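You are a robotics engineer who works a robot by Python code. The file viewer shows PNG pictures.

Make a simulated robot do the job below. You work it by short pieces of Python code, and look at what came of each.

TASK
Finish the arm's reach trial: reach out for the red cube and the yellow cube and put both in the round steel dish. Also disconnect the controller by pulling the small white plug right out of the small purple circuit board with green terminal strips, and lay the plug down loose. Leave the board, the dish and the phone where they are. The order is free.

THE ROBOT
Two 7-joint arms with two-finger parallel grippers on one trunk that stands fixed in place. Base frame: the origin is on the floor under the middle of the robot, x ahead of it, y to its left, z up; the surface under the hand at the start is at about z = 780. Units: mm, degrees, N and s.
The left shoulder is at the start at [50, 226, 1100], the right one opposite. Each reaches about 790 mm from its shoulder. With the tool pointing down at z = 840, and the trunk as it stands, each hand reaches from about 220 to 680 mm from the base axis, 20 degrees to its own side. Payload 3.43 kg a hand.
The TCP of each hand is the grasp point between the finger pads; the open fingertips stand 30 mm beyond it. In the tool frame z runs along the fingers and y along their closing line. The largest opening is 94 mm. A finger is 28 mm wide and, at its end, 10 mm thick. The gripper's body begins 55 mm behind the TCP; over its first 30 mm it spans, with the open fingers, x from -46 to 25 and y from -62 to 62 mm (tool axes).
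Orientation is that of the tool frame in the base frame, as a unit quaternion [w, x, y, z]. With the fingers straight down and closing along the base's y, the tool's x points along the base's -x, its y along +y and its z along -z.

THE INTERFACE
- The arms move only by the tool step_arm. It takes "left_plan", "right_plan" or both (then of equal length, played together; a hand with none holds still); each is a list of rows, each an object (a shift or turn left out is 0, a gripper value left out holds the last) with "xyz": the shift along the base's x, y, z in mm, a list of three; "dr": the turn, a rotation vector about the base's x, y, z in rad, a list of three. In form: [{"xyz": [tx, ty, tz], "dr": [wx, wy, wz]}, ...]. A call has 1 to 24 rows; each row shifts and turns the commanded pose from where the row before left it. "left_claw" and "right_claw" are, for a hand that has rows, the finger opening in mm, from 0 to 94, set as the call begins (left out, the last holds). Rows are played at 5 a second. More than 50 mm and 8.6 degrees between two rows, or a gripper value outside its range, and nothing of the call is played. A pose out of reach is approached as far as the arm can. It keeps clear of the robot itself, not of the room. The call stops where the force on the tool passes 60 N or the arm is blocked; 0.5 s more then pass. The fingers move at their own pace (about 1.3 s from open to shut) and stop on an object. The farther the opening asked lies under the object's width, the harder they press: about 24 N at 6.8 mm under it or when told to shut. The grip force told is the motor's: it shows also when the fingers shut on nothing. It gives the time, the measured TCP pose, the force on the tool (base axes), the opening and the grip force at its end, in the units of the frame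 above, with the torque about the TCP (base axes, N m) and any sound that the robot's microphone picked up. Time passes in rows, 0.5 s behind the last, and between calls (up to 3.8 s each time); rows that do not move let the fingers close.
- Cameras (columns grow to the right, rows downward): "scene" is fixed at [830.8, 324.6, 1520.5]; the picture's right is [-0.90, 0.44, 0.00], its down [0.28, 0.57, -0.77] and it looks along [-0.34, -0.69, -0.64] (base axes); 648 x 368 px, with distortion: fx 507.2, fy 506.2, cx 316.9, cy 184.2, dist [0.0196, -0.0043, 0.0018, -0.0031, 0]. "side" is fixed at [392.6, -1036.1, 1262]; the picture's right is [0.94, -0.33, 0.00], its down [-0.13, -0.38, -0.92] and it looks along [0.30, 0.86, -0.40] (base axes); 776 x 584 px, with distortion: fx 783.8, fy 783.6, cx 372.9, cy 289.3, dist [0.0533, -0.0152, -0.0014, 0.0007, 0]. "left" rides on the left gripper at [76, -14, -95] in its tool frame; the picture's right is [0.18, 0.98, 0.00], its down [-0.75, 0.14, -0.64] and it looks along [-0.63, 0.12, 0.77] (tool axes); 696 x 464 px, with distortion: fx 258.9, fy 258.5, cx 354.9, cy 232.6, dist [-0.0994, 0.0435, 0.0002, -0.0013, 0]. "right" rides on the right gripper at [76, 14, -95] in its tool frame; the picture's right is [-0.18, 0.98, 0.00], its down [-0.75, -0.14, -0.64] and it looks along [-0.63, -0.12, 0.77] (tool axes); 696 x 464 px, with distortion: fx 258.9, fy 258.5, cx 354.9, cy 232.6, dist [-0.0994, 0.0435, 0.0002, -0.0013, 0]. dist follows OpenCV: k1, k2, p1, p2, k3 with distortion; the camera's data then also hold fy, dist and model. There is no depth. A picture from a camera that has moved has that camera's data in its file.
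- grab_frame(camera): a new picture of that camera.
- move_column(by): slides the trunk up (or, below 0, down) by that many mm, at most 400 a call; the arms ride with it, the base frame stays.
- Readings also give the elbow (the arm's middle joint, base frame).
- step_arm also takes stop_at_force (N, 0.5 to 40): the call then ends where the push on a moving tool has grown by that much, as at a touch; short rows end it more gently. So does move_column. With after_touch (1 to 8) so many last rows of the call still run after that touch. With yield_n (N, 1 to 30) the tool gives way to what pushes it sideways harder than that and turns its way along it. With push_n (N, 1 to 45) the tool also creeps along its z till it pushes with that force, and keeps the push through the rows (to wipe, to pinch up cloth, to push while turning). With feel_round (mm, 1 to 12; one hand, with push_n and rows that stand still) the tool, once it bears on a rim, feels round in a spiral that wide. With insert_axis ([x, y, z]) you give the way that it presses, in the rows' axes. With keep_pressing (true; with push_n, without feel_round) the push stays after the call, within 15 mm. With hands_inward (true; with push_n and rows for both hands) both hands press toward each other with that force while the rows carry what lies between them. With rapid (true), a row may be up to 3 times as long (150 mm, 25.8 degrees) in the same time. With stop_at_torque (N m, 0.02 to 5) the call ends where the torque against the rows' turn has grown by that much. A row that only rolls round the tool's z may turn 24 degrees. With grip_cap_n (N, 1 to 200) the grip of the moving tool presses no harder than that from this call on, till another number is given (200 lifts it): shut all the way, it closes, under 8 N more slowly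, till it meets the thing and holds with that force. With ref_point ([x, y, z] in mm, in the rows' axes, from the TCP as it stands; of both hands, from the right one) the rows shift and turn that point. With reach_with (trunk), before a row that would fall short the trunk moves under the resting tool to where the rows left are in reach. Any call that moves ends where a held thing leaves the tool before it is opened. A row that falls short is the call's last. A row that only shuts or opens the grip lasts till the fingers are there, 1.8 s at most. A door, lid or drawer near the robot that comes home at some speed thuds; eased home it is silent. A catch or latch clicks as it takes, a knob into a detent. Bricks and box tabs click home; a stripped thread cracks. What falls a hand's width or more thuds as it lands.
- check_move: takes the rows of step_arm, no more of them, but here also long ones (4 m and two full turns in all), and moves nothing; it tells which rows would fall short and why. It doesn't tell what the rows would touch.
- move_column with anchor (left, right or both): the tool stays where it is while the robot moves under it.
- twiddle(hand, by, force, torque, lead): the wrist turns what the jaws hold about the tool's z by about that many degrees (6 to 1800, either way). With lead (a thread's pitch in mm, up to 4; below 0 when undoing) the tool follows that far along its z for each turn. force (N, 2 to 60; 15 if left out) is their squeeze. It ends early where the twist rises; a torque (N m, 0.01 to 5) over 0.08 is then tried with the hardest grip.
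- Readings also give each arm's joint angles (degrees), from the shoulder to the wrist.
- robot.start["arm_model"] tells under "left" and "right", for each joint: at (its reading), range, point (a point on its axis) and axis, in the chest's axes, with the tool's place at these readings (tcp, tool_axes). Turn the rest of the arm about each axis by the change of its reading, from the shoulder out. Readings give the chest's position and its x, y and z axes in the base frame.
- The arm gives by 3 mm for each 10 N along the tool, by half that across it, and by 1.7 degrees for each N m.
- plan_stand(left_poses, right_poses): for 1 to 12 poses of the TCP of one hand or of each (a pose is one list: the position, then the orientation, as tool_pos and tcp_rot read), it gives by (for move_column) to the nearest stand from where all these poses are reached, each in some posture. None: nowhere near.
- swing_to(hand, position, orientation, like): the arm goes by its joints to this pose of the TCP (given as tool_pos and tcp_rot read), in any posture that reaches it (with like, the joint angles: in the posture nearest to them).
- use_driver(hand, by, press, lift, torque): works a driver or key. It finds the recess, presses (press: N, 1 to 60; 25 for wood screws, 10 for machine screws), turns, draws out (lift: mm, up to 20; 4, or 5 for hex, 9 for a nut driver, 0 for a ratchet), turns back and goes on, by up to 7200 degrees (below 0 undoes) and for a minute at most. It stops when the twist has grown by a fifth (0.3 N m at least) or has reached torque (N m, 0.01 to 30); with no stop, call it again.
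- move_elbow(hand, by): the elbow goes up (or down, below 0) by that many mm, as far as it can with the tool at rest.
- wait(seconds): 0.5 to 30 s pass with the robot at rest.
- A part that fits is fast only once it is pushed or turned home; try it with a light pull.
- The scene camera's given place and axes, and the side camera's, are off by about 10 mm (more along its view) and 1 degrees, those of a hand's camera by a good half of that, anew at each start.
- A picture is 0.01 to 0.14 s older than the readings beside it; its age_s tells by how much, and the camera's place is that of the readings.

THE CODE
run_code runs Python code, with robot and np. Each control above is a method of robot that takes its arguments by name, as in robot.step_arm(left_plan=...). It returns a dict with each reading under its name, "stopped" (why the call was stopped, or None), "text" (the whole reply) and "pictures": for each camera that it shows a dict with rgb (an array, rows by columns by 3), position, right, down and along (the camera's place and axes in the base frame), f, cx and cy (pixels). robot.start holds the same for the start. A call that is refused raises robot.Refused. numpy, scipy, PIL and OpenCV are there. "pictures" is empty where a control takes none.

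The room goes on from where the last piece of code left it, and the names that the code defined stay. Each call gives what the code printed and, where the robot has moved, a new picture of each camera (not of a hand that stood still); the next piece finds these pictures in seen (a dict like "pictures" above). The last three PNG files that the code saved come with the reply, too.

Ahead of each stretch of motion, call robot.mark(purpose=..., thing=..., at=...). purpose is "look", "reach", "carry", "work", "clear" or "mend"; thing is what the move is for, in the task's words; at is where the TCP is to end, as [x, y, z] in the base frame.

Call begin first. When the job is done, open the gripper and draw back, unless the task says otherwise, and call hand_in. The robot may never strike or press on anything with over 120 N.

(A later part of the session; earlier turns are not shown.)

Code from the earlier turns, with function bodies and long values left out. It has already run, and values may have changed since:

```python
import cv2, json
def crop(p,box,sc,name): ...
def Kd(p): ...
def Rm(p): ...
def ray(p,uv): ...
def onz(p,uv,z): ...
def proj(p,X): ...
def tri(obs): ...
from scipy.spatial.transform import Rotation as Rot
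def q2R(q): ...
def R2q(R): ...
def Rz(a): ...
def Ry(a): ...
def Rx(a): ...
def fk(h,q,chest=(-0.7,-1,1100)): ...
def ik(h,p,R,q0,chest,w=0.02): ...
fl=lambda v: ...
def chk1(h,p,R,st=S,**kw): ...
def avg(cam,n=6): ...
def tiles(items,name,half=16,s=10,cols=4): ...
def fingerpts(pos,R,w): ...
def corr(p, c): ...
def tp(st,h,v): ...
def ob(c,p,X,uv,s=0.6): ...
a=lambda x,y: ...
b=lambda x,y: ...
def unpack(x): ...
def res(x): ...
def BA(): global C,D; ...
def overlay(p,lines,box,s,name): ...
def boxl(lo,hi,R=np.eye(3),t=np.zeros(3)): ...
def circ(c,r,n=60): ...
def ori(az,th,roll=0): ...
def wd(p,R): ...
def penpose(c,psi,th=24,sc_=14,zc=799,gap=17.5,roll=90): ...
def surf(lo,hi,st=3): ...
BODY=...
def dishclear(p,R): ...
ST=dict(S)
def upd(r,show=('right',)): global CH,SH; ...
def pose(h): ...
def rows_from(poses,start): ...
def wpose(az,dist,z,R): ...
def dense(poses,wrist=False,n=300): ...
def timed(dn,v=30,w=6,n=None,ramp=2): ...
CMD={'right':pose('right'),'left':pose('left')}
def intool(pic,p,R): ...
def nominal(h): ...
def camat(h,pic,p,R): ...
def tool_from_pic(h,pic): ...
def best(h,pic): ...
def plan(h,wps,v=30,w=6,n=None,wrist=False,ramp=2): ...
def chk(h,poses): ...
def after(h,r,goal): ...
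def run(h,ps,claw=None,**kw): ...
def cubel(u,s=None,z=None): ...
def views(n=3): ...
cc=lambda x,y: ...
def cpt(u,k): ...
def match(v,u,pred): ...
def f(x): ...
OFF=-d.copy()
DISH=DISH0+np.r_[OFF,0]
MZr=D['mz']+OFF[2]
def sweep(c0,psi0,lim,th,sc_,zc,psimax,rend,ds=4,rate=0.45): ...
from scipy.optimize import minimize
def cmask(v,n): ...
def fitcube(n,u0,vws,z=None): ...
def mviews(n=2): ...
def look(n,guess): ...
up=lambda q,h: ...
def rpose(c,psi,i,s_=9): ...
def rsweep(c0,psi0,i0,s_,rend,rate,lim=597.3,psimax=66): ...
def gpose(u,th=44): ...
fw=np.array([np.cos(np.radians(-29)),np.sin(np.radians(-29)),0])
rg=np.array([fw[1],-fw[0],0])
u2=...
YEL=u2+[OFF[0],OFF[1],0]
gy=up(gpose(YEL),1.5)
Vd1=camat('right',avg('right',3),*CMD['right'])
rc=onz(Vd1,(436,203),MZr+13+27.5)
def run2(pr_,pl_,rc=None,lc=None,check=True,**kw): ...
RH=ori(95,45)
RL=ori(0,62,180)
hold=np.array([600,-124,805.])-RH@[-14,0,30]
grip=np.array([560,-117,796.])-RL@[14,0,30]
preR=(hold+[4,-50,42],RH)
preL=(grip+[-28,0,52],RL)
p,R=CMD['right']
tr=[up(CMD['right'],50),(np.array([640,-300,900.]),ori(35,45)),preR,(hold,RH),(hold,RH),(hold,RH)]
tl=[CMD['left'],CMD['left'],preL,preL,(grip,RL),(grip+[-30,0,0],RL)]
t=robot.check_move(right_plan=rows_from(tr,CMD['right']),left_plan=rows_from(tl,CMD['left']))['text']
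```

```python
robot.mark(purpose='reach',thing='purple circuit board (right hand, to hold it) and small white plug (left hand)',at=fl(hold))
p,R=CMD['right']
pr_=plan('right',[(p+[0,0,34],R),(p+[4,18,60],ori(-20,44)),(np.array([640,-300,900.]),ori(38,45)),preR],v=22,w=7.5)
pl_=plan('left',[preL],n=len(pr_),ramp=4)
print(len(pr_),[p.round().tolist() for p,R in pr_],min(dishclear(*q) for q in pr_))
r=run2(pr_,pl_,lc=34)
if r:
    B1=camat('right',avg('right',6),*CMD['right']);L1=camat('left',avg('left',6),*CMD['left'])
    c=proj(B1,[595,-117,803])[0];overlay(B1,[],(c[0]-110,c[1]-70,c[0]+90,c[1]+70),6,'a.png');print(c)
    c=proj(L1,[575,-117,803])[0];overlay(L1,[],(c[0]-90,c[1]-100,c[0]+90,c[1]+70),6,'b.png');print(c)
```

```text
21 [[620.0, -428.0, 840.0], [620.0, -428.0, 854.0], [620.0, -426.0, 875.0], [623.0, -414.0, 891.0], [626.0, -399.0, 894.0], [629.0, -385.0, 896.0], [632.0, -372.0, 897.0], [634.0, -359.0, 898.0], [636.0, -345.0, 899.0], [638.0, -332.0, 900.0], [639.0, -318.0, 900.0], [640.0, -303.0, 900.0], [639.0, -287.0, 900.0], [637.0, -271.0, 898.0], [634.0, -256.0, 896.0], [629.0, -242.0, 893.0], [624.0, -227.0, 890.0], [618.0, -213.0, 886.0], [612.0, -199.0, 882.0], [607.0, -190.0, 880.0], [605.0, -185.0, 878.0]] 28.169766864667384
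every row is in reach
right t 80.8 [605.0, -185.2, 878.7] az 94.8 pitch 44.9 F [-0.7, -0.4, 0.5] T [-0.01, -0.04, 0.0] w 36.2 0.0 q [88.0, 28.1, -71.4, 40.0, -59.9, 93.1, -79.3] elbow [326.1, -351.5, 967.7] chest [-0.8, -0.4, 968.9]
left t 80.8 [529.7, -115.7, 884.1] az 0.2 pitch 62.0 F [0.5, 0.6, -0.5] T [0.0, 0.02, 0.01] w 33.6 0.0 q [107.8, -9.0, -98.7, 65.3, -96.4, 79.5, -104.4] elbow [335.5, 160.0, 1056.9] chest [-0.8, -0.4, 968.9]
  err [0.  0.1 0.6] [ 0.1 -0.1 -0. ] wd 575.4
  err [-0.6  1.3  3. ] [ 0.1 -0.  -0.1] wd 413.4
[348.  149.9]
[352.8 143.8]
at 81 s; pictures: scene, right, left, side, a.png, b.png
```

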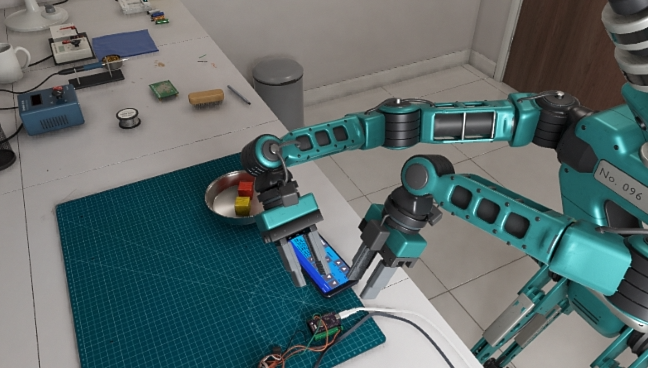

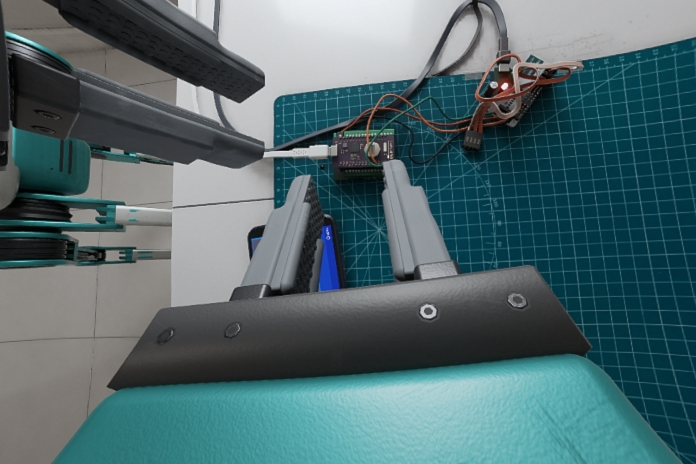

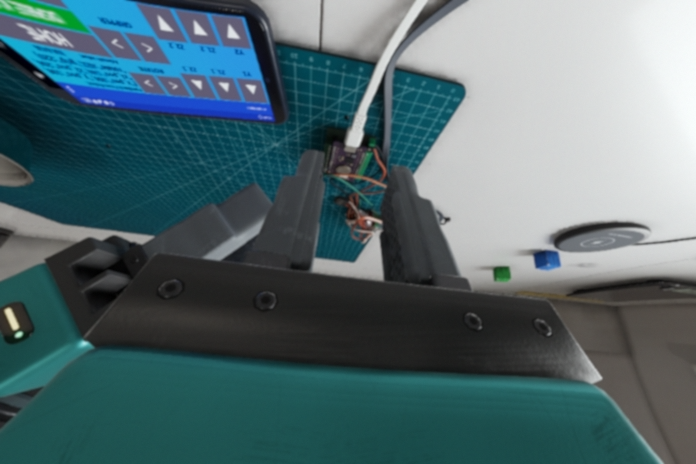

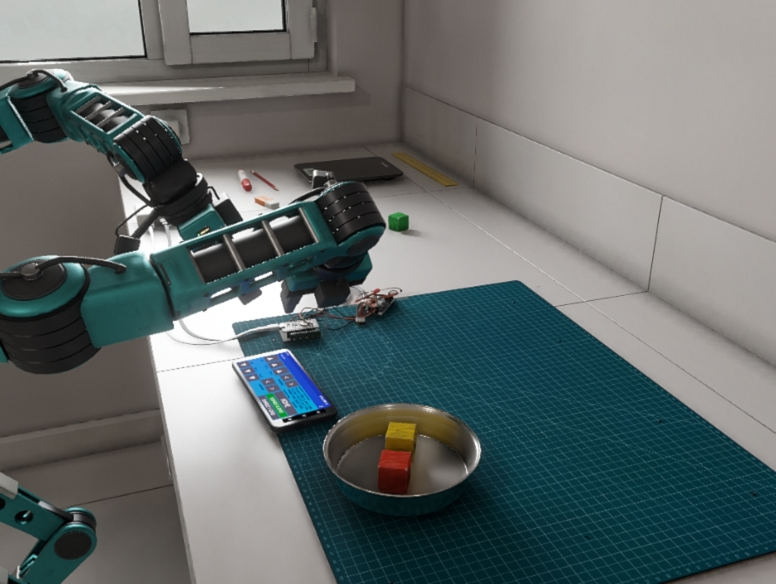

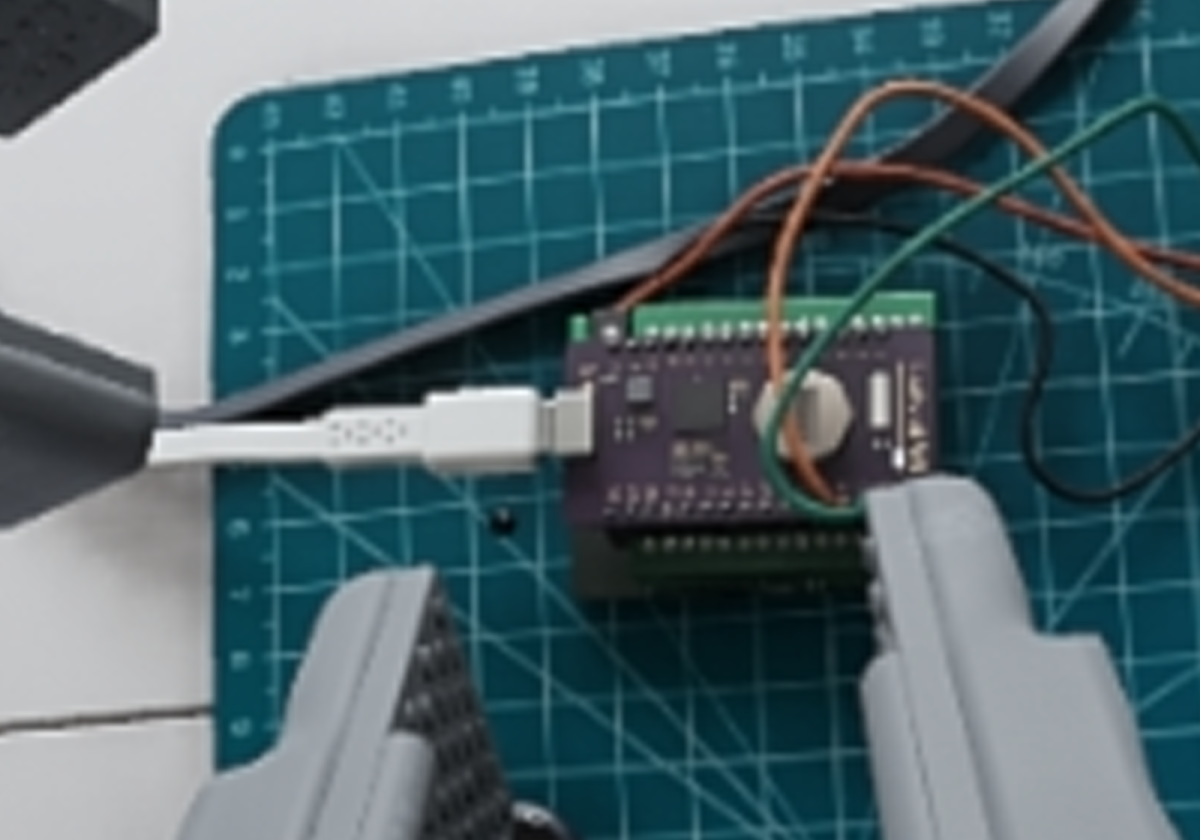

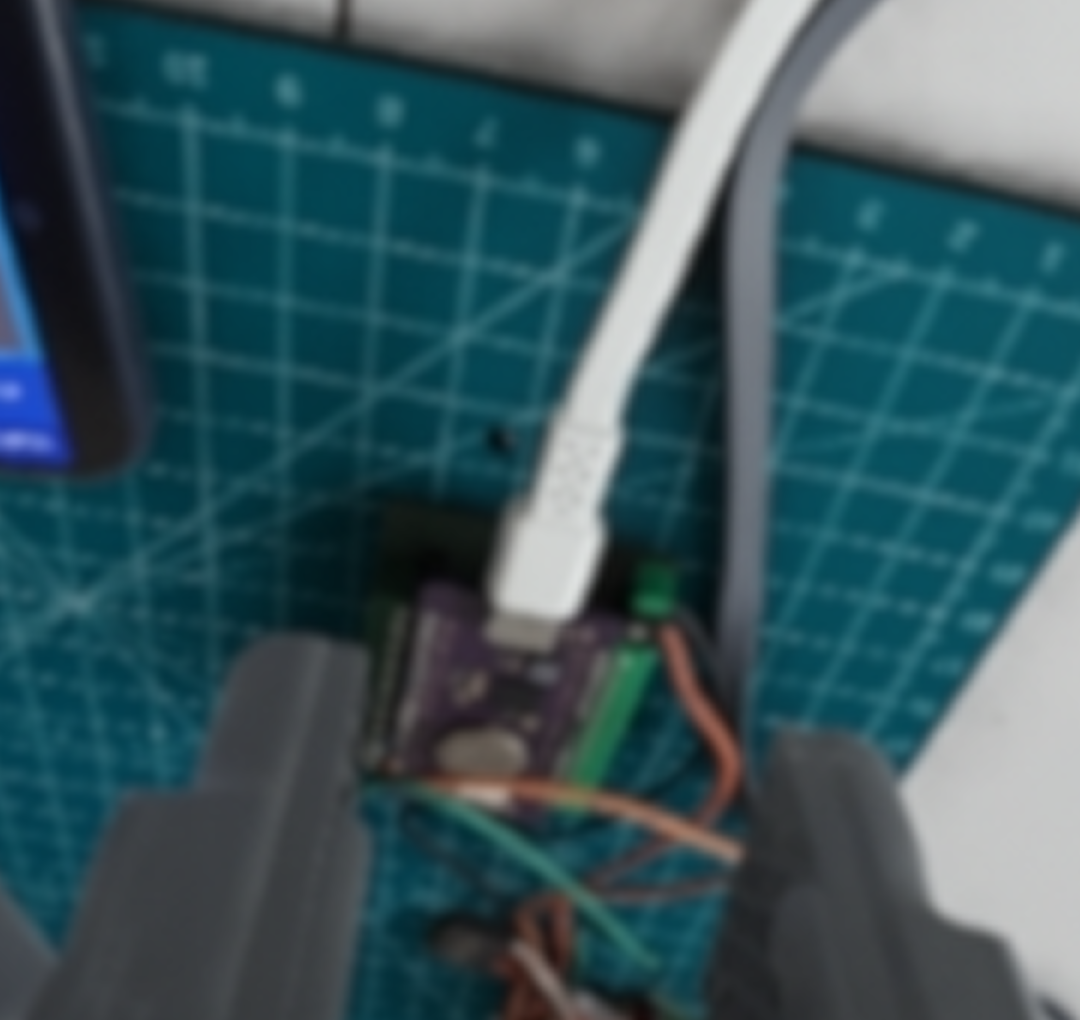

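```python
from scipy.ndimage import map_coordinates,gaussian_filter,binary_erosion
MO=D['mNL'];MR=Rz(D['WL'][2])
gp=[]
for i in range(1,20):
    for s_ in np.arange(10,200,1.5): gp+= [(10*i,-s_,0),(s_,-10*i,0)]
gp=np.array(gp)@MR.T+MO
def regmat(h,pic,p,R,rng=5):
    hsv=cv2.cvtColor(pic['rgb'],cv2.COLOR_RGB2HSV);m=binary_erosion((hsv[...,0]>80)&(hsv[...,0]<102)&(hsv[...,1]>90),iterations=3)
    g=pic['rgb'].astype(float).sum(2);rid=(gaussian_filter(g,.8)-gaussian_filter(g,2.2))*m
    def mk(x): return camat(h,pic,p+x[:3],Rot.from_rotvec(np.array(x[3:6])/200).as_matrix()@R)
    def cost(x):
        uv=proj(mk(x),gp);return -map_coordinates(rid,[uv[:,1],uv[:,0]],order=1).mean()
    g0=min(([a,b,c,0,0,0] for a in range(-rng,rng+1) for b in range(-rng,rng+1) for c in (-4,-2,0,2,4)),key=lambda x:cost(np.array(x,float)))
    s=minimize(cost,np.array(g0,float),method='Nelder-Mead',options=dict(initial_simplex=np.array(g0)+np.r_[np.zeros((1,6)),np.eye(6)],xatol=.01,fatol=1e-5,maxfev=2500))
    print(h,g0,s.x,s.fun);return mk(s.x),s.x
Bm,xr=regmat('right',B1,*CMD['right']);Lm,xl=regmat('left',L1,*CMD['left'])
fa=lambda x,y:(348-110+x/6,149.9-70+y/6);fb=lambda x,y:(352.8-90+x/6,143.8-100+y/6)
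for n,a_,b_ in [('dot',(502,522),(498,438)),('body front +y top',(533,387),(578,614)),('body front -y top',(536,456),(497,606)),('body rear +y top',(425,394),(598,527)),('relief rear mid',(326,432),(587,428)),('socket far +y',(591,382),(553,650)),('socket far -y',(593,452),(486,640)),('pcb near -y',(570,527),(424,582)),('pcb near +y',(566,343),(628,613)),('blob',(805,415),(483,755)),('chip',(698,402),(515,697)),('base near -y',(578,598),(385,505))]:
    print(n,tri([(Bm,fa(*a_)),(Lm,fb(*b_))]))
GL=[np.array([(10*i,-s_,0) for s_ in range(10,150,10)])@MR.T+MO for i in range(1,14,2)]+[np.array([(s_,-10*i,0) for s_ in range(10,150,10)])@MR.T+MO for i in range(1,14,2)]+[np.array([(0,-100,0),(0,-50,0),(0,0,0),(50,0,0),(100,0,0)])@MR.T+MO]
pl2=CMD['left'][0]+xl[:3];Rl2=Rot.from_rotvec(xl[3:]/200).as_matrix()@CMD['left'][1]
overlay(Bm,GL+boxl((-14,-27,8),(14,-17,30),Rl2,pl2)+boxl((-14,17,8),(14,27,30),Rl2,pl2),(190,40,440,230),5,'a.png');overlay(Lm,GL,(270,30,480,220),5,'b.png')
```

```text
right [-2, -1, -4, 0, 0, 0] [-2.3 -0.6 -3.5 -0.7  0.8 -0.8] -11.806270443896544
left [-4, 1, 0, 0, 0, 0] [-3.3  0.6 -1.2  0.7 -1.4 -0.3] -5.908176919381848
dot (array([ 567. , -123.8,  782.8]), [0.2, 0.2])
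body front +y top (array([ 576.1, -111.3,  799.7]), [0.4, 0.4])
body front -y top (array([ 576.3, -121.3,  800.6]), [0.3, 0.3])
body rear +y top (array([ 561.1, -111.2,  799.5]), [0.2, 0.2])
relief rear mid (array([ 547.1, -115. ,  799.3]), [0.3, 0.3])
socket far +y (array([ 583.8, -112.4,  800.1]), [0.4, 0.4])
socket far -y (array([ 583.8, -121.6,  800.1]), [0.1, 0.1])
pcb near -y (array([ 579.6, -130.3,  796.3]), [0.1, 0.1])
pcb near +y (array([ 579.7, -104. ,  795.3]), [0.2, 0.2])
blob (array([ 611.6, -118.5,  798.4]), [0.0, 0.0])
chip (array([ 597.6, -115.6,  798. ]), [0.4, 0.4])
base near -y (array([ 578.3, -136.7,  786. ]), [0.0, 0.0])
at 81 s; pictures: a.png, b.png
```

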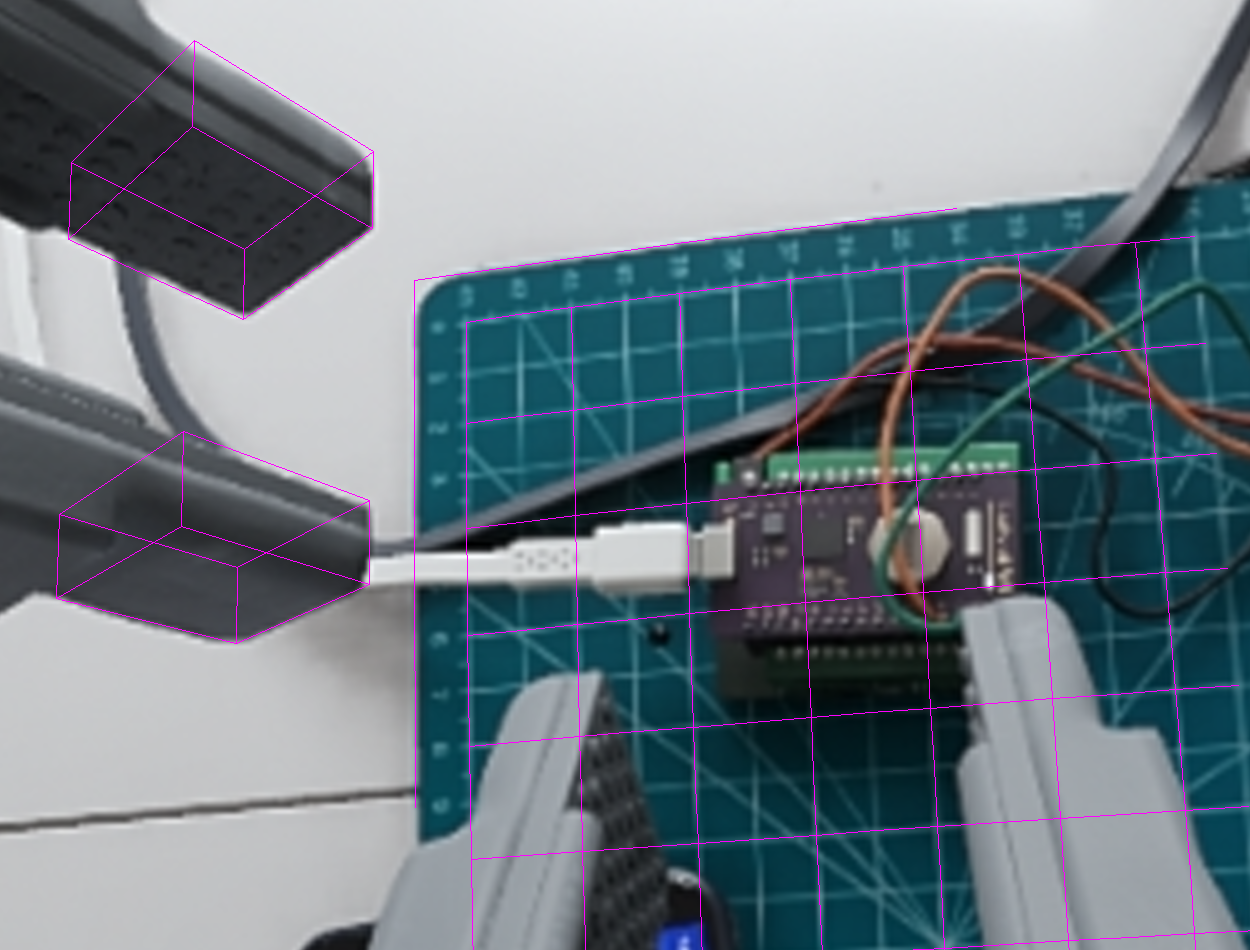

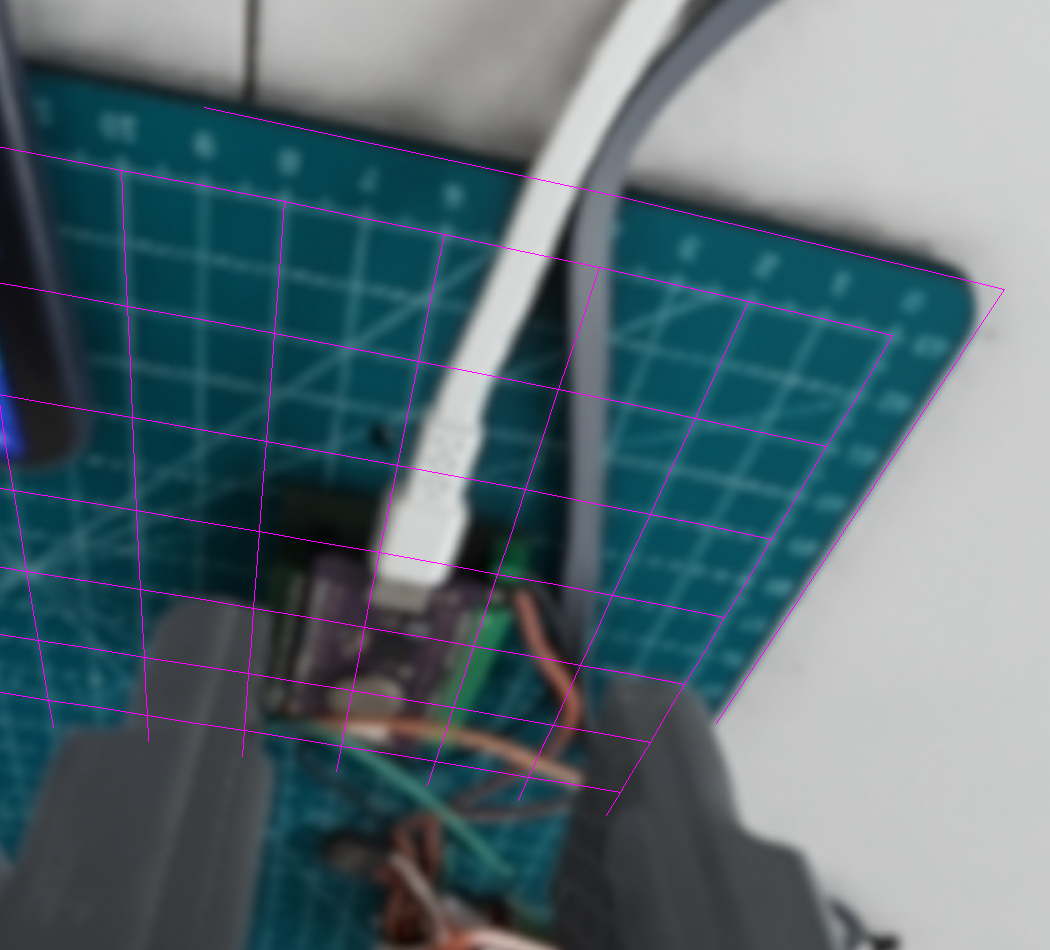

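```python
def curve_tri(pa,pbs):
    pa=np.array(pa,float);t=np.linspace(0,len(pa)-1,120);A_=np.c_[np.interp(t,range(len(pa)),pa[:,0]),np.interp(t,range(len(pa)),pa[:,1])]
    return np.array([min((tri([(Bm,fa(*a_)),(Lm,fb(*b_))]) for a_ in A_),key=lambda z:z[1][0])[0] for b_ in pbs])
dark=curve_tri([(165,418),(220,411),(300,381),(400,345),(500,305),(600,272),(700,238)],[(772,120),(750,220),(750,330),(748,430),(740,530)]);print(dark)
white=curve_tri([(150,447),(240,443),(320,440)],[(690,190),(650,280),(610,360)]);print(white)
for z in (805,812,820): print(z,[onz(Bm,fa(*q),z) for q in [(768,445),(800,505),(773,300)]])
print(curve_tri([(830,500),(795,450),(778,380),(773,300),(790,220),(840,135),(900,85)],[(420,783),(500,787),(600,800),(700,835)]))
from scipy.spatial import cKDTree
def handpts(w,h):
    s=1 if h=='right' else -1
    return np.vstack([BODY,surf((56,14*s-16,-122),(100,14*s+16,-82))]+[surf(*b,st=1.5) for k in (1,) for b in [((-14,w/2,8),(14,w/2+10,30)),((-14,-w/2-10,8),(14,-w/2,30)),((-16,w/2,-55),(16,w/2+15,8)),((-16,-w/2-15,-55),(16,-w/2,8))]])
RH=ori(93,35);holdm=np.array([594.3,-120,797.5])-RH@[-14,0,30]
for th,k in ((58,(554.5,788)),(62,(553,788.5)),(66,(551.5,790))):
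    RL=ori(-2.5,th,180);gripm=np.array([k[0],-116.2+(568.5-k[0])*np.tan(np.radians(2.5)),k[1]])-RL@[14,0,30]
    X=handpts(0,'right')@RH.T+holdm;Y=handpts(22,'left')@RL.T+gripm;dd,ii=cKDTree(X).query(Y);j=dd.argmin()
    print(th,gripm,dd[j],Y[j],dd[:len(BODY)].min())
```

```text
[[ 517.3 -103.9  786.1]
 [ 528.4 -102.9  785.7]
 [ 542.1  -99.   785.1]
 [ 555.9  -95.4  785. ]
 [ 570.6  -92.1  786.5]]
[[ 523.4 -110.3  790.2]
 [ 531.7 -112.2  793.5]
 [ 538.4 -114.7  798.2]]
805 [array([ 607. , -124.8,  805. ]), array([ 610.6, -133. ,  805. ]), array([ 608.6, -105.6,  805. ])]
812 [array([ 607.4, -127.7,  812. ]), array([ 610.9, -135.5,  812. ]), array([ 609. , -109.1,  812. ])]
820 [array([ 608. , -130.9,  820. ]), array([ 611.2, -138.4,  820. ]), array([ 609.5, -113.2,  820. ])]
[[ 610.9 -126.9  805.3]
 [ 608.7 -115.8  805.2]
 [ 609.6 -101.1  804.1]
 [ 616.9  -84.5  802.3]]
58 [ 550.5 -115.4  820.9] 6.0459563021181015 [ 575.8 -137.5  805.3] 14.963924787468647
62 [ 551.3 -115.4  821.6] 6.785761092274125 [ 574.7 -137.5  805.5] 11.799597598264556
66 [ 552.1 -115.5  823.1] 7.1500704228311855 [ 574.4 -137.5  805.4] 10.600172240372386
at 81 s; pictures: none, as the robot has not moved
```

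```python
def torob(q,x): return q[0]-x[:3],Rot.from_rotvec(-x[3:]/200).as_matrix()@q[1]
RL=ori(-2.5,60,180);gripm=np.array([553.7,-115.55,789.])-RL@[14,0,30]
HOLD=torob((holdm,RH),xr);GRIP=torob((gripm,RL),xl);print(HOLD[0],GRIP[0],wd(*HOLD))
print(robot.check_move(right_plan=rows_from([up(HOLD,7),up(HOLD,-4),up(HOLD,-4),up(HOLD,-4)],CMD['right']),left_plan=rows_from([up(GRIP,14),up(GRIP,14),GRIP,(GRIP[0]+[-30,1,0],GRIP[1])],CMD['left']))['text'])
pr_=plan('right',[(HOLD[0]+[1,-12,18],HOLD[1]),up(HOLD,7)],v=10);pl_=plan('left',[up(GRIP,14)],n=len(pr_))
r=run2(pr_,pl_,rc=0,lc=24)
if r:
    B2=avg('right',4);L2=avg('left',4)
    Bm2,xr2=regmat('right',B2,*CMD['right']);Lm2,xl2=regmat('left',L2,*CMD['left'])
    crop(B2,(220,110,440,270),5,'a.png');crop(L2,(260,90,460,250),5,'b.png')
```

```text
[ 597.4 -135.9  829.7] [ 554.1 -116.   823.1] 560.6511752719166
every row is in reach
every row is in reach
right t 83.0 [596.0, -135.2, 836.2] az 93.0 pitch 34.8 F [0.0, 0.2, 0.3] T [-0.02, 0.02, 0.01] w 0.0 17.6 q [79.2, 29.7, -70.1, 49.4, -52.9, 81.2, -78.2] elbow [319.9, -358.8, 926.2] chest [-0.8, -0.4, 968.9]
left t 83.0 [553.9, -115.5, 837.2] az -2.0 pitch 60.7 F [0.3, -0.1, -0.4] T [0.04, -0.01, 0.01] w 23.6 0.2 q [102.7, -9.8, -102.3, 62.0, -100.4, 73.4, -106.9] elbow [340.3, 154.7, 1030.4] chest [-0.8, -0.4, 968.9]
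  err [-1.4  0.7 -0.5] [ 0.  -0.1 -0. ] wd 558.6
  err [-0.2  0.5  0.1] [0.3 0.3 0.3] wd 427.5
right [-3, 0, -4, 0, 0, 0] [-2.5  0.3 -4.  -0.2  1.1  0.1] -7.011386099915121
left [-3, 0, -2, 0, 0, 0] [-3.1 -0.6 -1.7  1.2 -0.7  0.3] -5.345363980784967
at 83 s; pictures: scene, right, left, side, a.png, b.png
```

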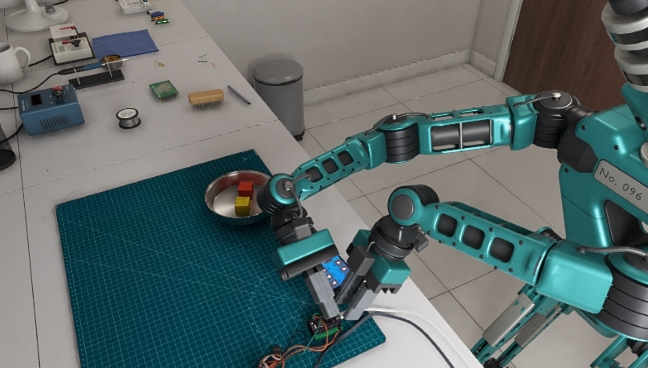

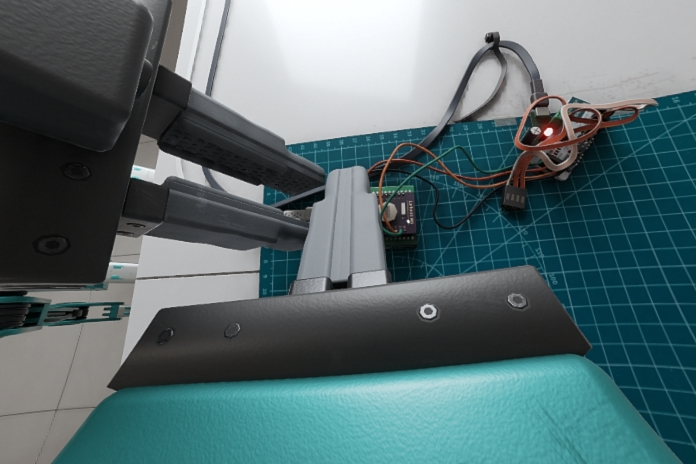

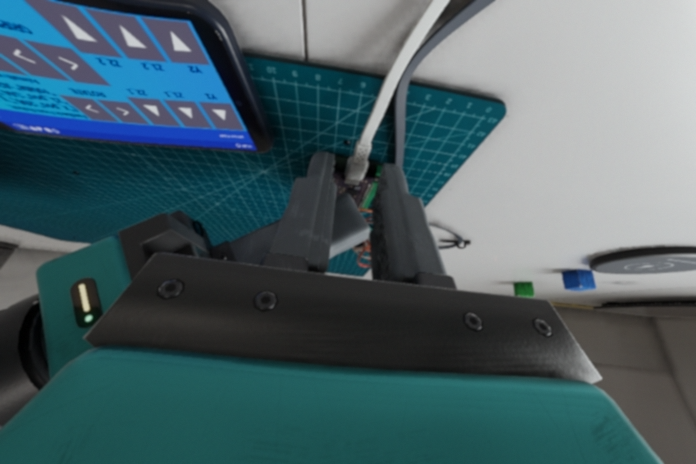

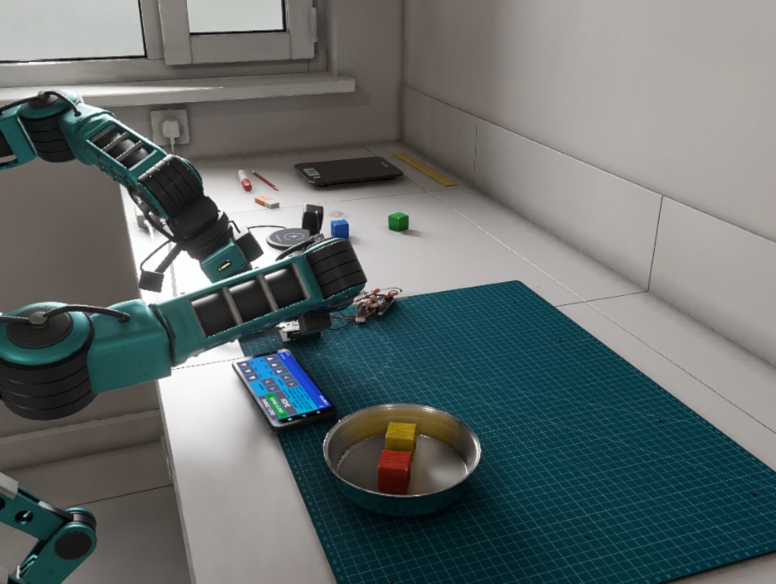

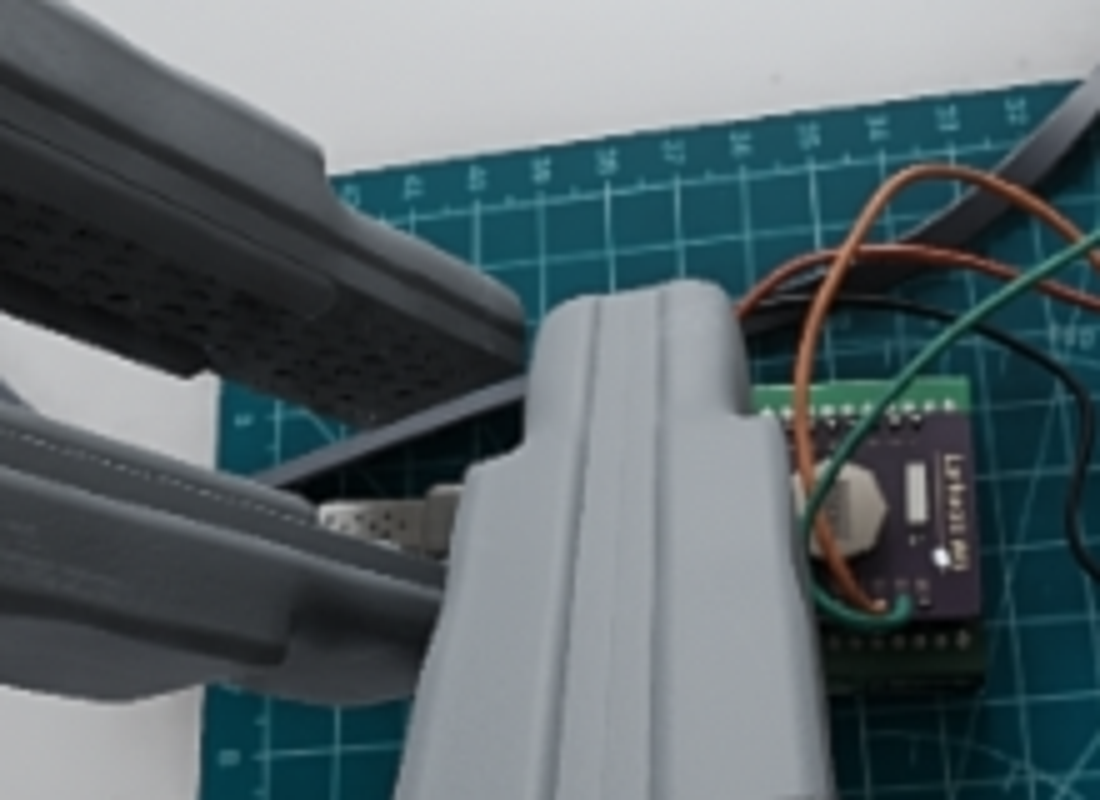

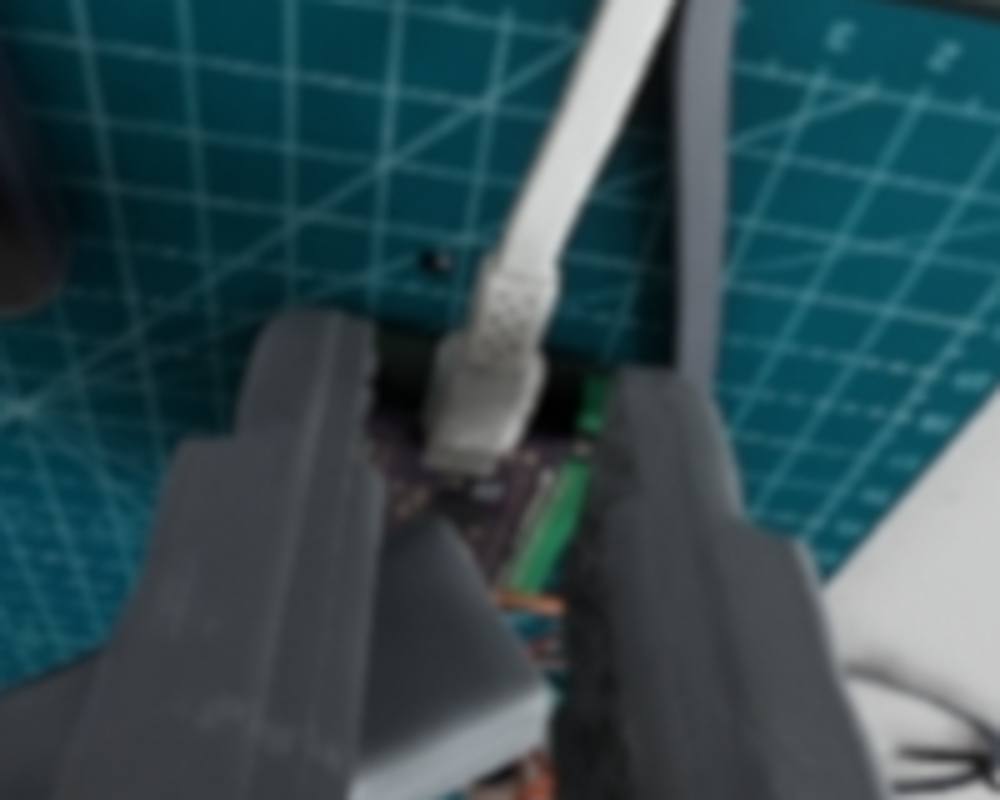

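```python
def tomod(q,x): return q[0]+x[:3],Rot.from_rotvec(x[3:]/200).as_matrix()@q[1]
pm,Rm_=tomod(CMD['right'],xr2);print('right corner',pm+Rm_@[-14,0,30])
robot.mark(purpose='work',thing='purple circuit board, held down in its place',at=fl(HOLD[0]))
r=upd(robot.step_arm(right_plan=[{'xyz':[0,0,-1.5]}]*2+[{'xyz':[0,0,-0.8]}]*9,stop_at_force=3))
if r['stopped']:
    r=upd(robot.step_arm(right_plan=[{'xyz':[0,0.4,-1.2]}]*2+[{'xyz':[0,0,0]}]*2));CMD['right']=pose('right')
    B3=avg('right',3);Bm3,xr3=regmat('right',B3,*CMD['right']);pm,Rm_=tomod(CMD['right'],xr3);print('right corner',pm+Rm_@[-14,0,30])
    L3=avg('left',3);Lm3,xl3=regmat('left',L3,*CMD['left'])
    PLUG=boxl((-7.6,-5.2,-3.2),(7.6,5.2,3.1),Rz(-2.5),np.array([568.6,-116.2,797.2]))
    overlay(Lm3,PLUG,(300,110,420,220),8,'a.png');overlay(Bm3,PLUG,(250,130,440,270),5,'b.png')
```

```text
right corner [ 593.6 -118.8  803.9]
STOPPED stopped in row 9 (right hand): the force on the tool changed by as much as was asked; the commanded pose now lies on the row's line, as far along as the tool got
right t 85.4 [596.5, -136.7, 831.0] az 93.0 pitch 34.7 F [0.3, 1.1, 2.5] T [0.08, -0.02, 0.0] w 0.0 18.2 q [78.7, 29.5, -70.0, 48.8, -52.9, 81.1, -78.9] elbow [319.3, -358.9, 924.3] chest [-1.0, -0.4, 968.9]
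right t 86.3 [596.9, -134.2, 830.8] az 93.1 pitch 34.3 F [-0.2, 0.1, 8.6] T [0.16, 0.03, -0.01] w 0.0 17.6 q [78.4, 29.6, -69.8, 49.0, -52.7, 80.8, -79.2] elbow [319.4, -357.6, 924.8] chest [-1.5, 0.7, 970.0]
right [-3, -2, -4, 0, 0, 0] [-2.3 -1.1 -3.7 -0.8  1.  -0.7] -7.50605057266786
right corner [ 593.7 -118.5  798.6]
left [5, 0, 0, 0, 0, 0] [ 6.1 -0.6 -1.   1.1 -1.   0.4] -4.9667325851393285
at 86 s; pictures: scene, right, side, a.png, b.png
```

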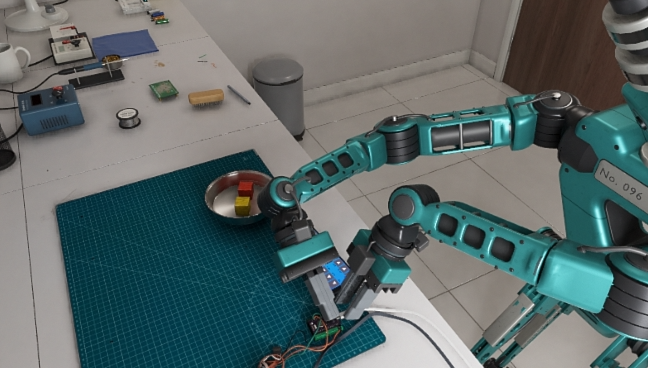

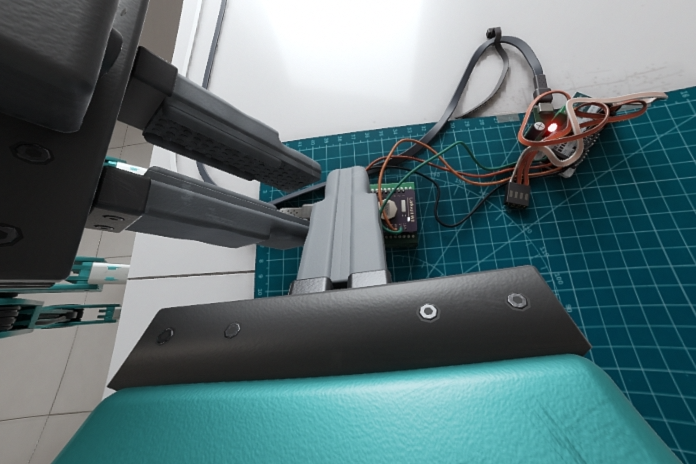

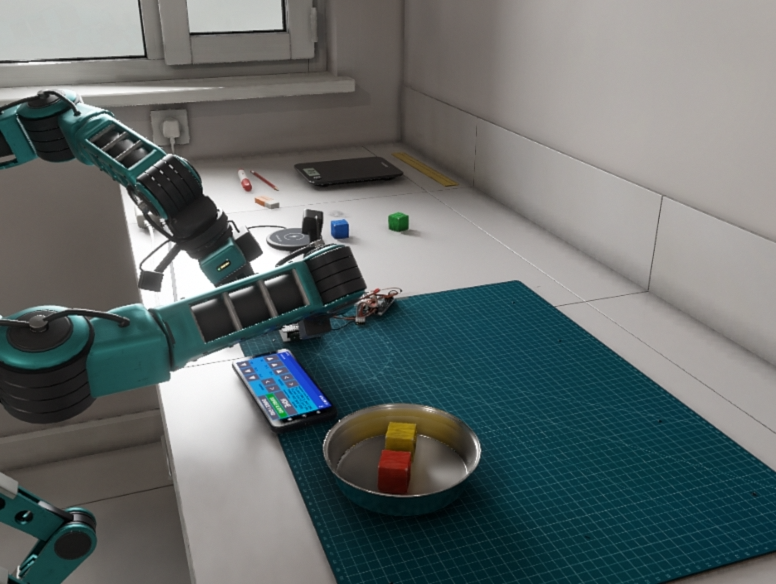

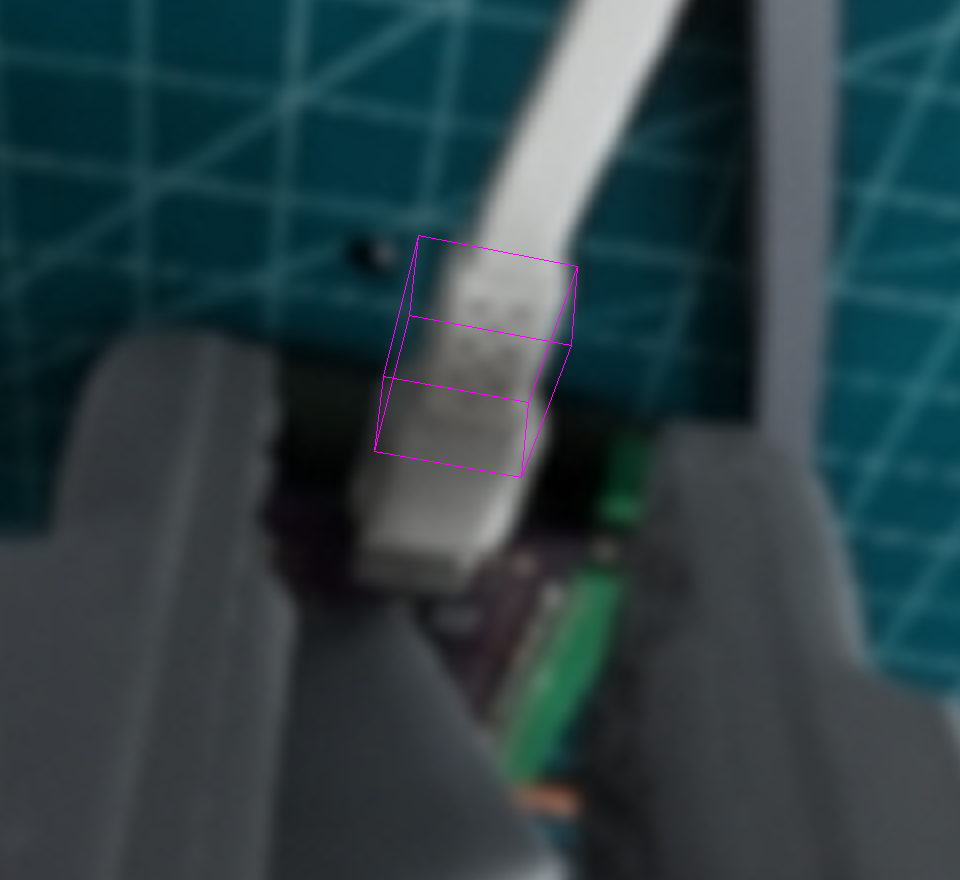

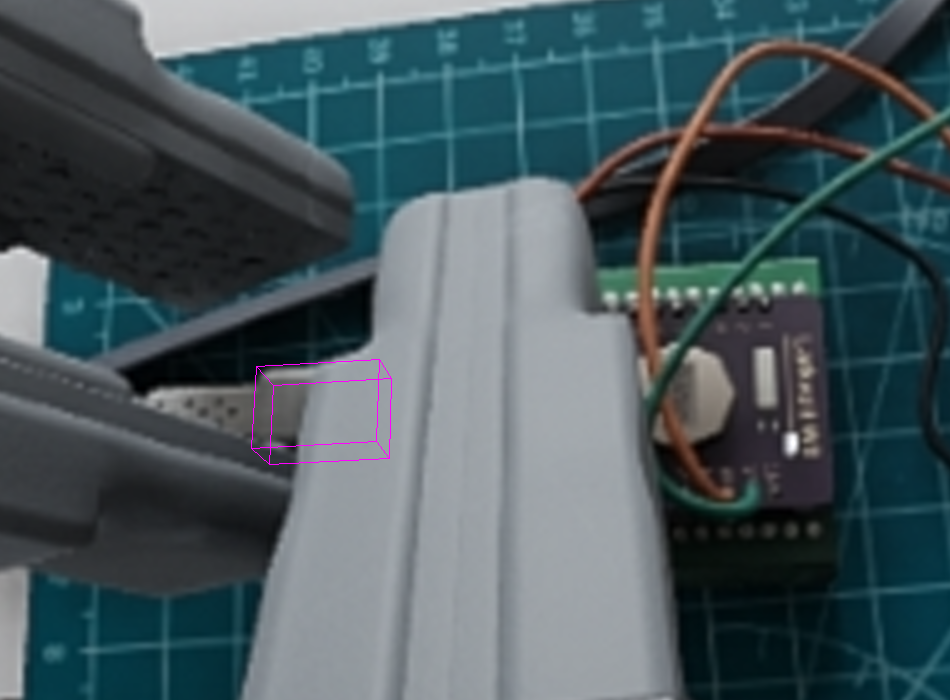

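```python
def regmat(h,pic,p,R,x0):
    hsv=cv2.cvtColor(pic['rgb'],cv2.COLOR_RGB2HSV);m=binary_erosion((hsv[...,0]>80)&(hsv[...,0]<102)&(hsv[...,1]>90),iterations=3)
    g=pic['rgb'].astype(float).sum(2);rid=(gaussian_filter(g,.8)-gaussian_filter(g,2.2))*m
    def mk(x): return camat(h,pic,p+x[:3],Rot.from_rotvec(np.array(x[3:6])/200).as_matrix()@R)
    def cost(x):
        uv=proj(mk(x),gp);return -map_coordinates(rid,[uv[:,1],uv[:,0]],order=1).mean()
    g0=min((x0+[a,b,c,0,0,0] for a in range(-3,4) for b in range(-3,4) for c in (-2,0,2)),key=cost)
    s=minimize(cost,g0,method='Nelder-Mead',options=dict(initial_simplex=g0+np.r_[np.zeros((1,6)),np.eye(6)],xatol=.01,fatol=1e-5,maxfev=2500))
    print(h,s.x,round(s.fun,2));return mk(s.x),s.x
Lm3,xl3=regmat('left',L3,*CMD['left'],xl2)
GRIP=torob((gripm,RL),(xl2+xl3)/2);print(GRIP[0]-CMD['left'][0])
robot.mark(purpose='reach',thing='small white plug',at=fl(GRIP[0]))
pl_=plan('left',[GRIP],n=5)
r=upd(robot.step_arm(left_plan=rows_from(pl_,CMD['left']),right_plan=[{'xyz':[0,0.17,-0.52]}]*5),('right','left'));after('left',r,GRIP)
L4=avg('left',4);Lm4,xl4=regmat('left',L4,*CMD['left'],xl3);pm,Rm_=tomod(CMD['left'],xl4)
print('plug in tool',Rm_.T@(np.array([568.6,-116.2,797.2])-pm),'corner',pm+Rm_@[14,0,30],Rm_[:,1].round(3).tolist())
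overlay(Lm4,PLUG,(300,110,420,230),8,'a.png')
```

```text
left [-3.8 -0.6 -1.1  1.1 -1.   0.3] -4.86
[  0.2   1.1 -13.8]
right t 87.9 [596.9, -134.1, 829.9] az 93.0 pitch 34.1 F [-1.1, -0.5, 11.9] T [0.18, 0.01, -0.05] w 0.0 17.7 q [78.4, 29.3, -69.7, 48.7, -52.7, 80.7, -79.4] elbow [319.7, -358.2, 924.7] chest [-1.7, 0.7, 969.9]
left t 87.9 [553.2, -114.6, 822.1] az -2.0 pitch 60.6 F [0.2, 1.7, -0.4] T [-0.01, 0.01, 0.0] w 23.6 0.0 q [101.3, -9.7, -103.4, 62.5, -101.4, 72.1, -106.0] elbow [340.7, 153.3, 1021.6] chest [-1.7, 0.7, 969.9]
  err [-1.1  0.2 -1.3] [0.4 0.3 0.5] wd 425.9
left [-3.1 -0.3 -2.5  1.3 -0.3  0.8] -3.99
plug in tool [-3.9 -0.5 29.1] corner [ 553.6 -115.1  787.5] [0.039, 0.999, 0.002]
at 88 s; pictures: scene, left, side, a.png
```

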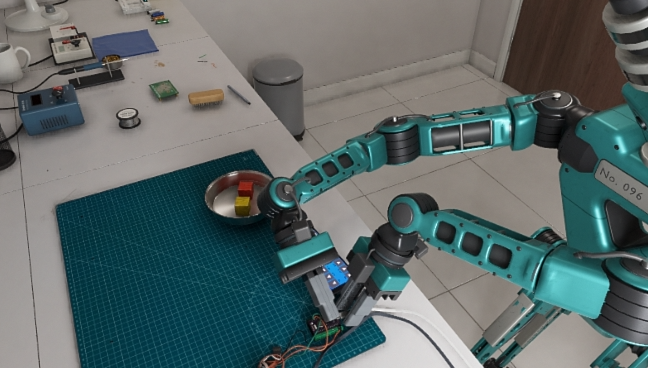

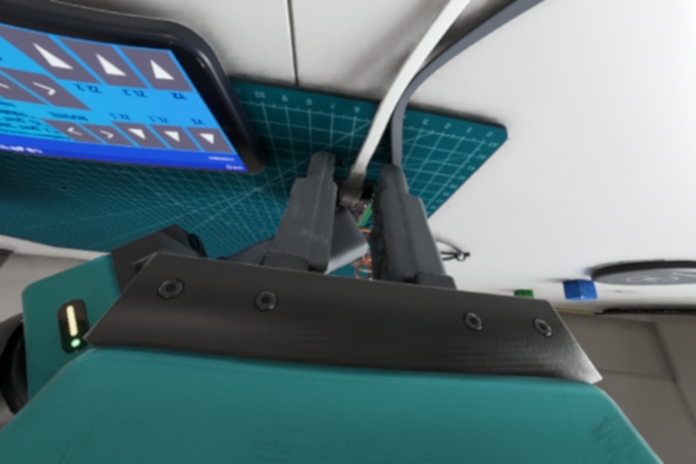

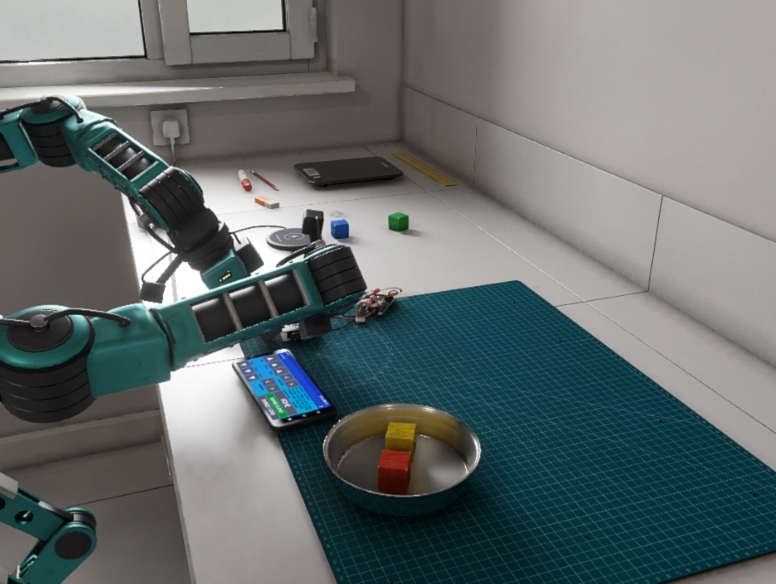

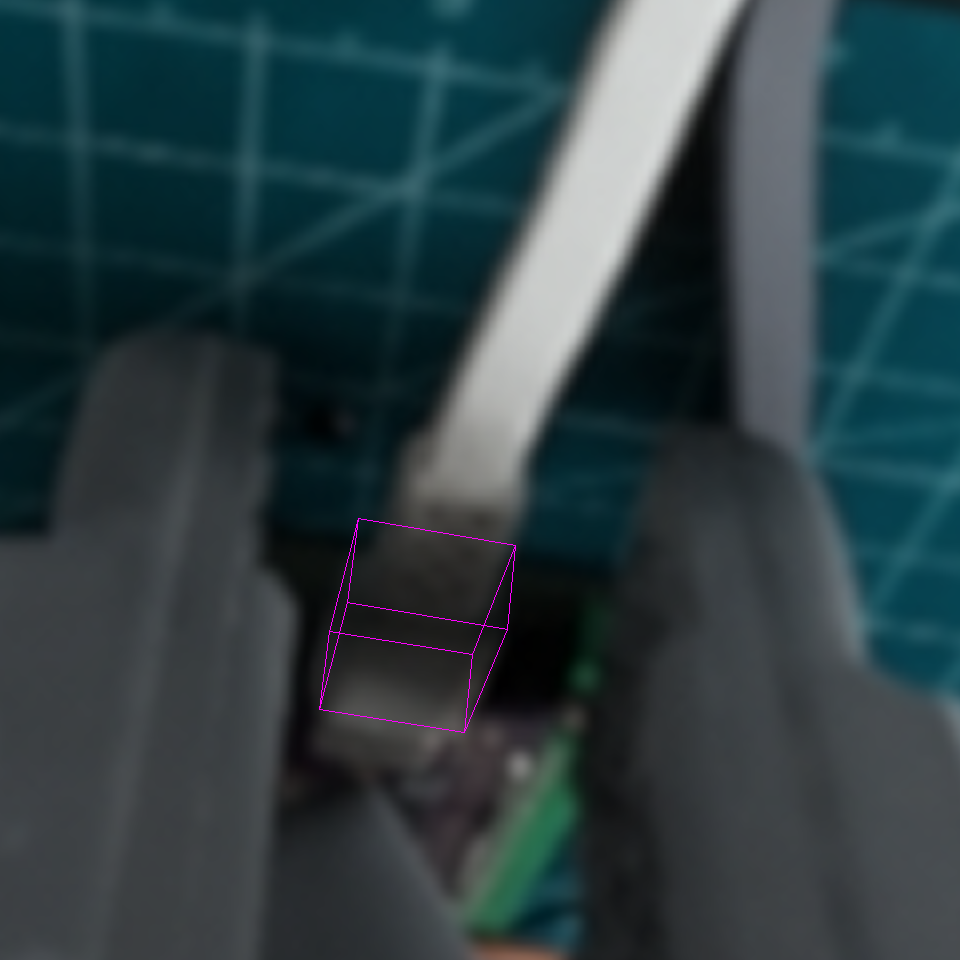

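```python
r=upd(robot.step_arm(left_plan=[{'xyz':[0,-0.4,0]}]+[{'xyz':[0,0,0]}]*3,left_claw=0,right_plan=[{'xyz':[0,0.2,-0.6]}]*3+[{'xyz':[0,0,0]}]),('right','left'))
CMD['left']=(CMD['left'][0]+[0,-0.4,0],CMD['left'][1])
crop(avg('left',3),(290,100,430,240),6,'a.png');crop(avg('right',3),(220,130,440,290),5,'b.png')
```

```text
right t 89.3 [597.6, -132.3, 829.9] az 92.7 pitch 33.9 F [-0.6, -0.7, 14.1] T [0.23, 0.02, 0.01] w 0.0 18.0 q [78.2, 29.4, -69.6, 49.0, -52.6, 80.5, -79.4] elbow [316.6, -358.2, 921.1] chest [-1.8, 0.7, 970.0]
left t 89.3 [553.2, -116.1, 822.7] az -2.2 pitch 60.2 F [2.3, -2.4, 0.5] T [-0.01, 0.0, -0.05] w 9.8 23.9 q [101.2, -9.6, -103.5, 62.7, -101.7, 71.8, -105.8] elbow [342.3, 155.2, 1020.4] chest [-1.8, 0.7, 970.0]
at 89 s; pictures: scene, left, side, a.png, b.png
```

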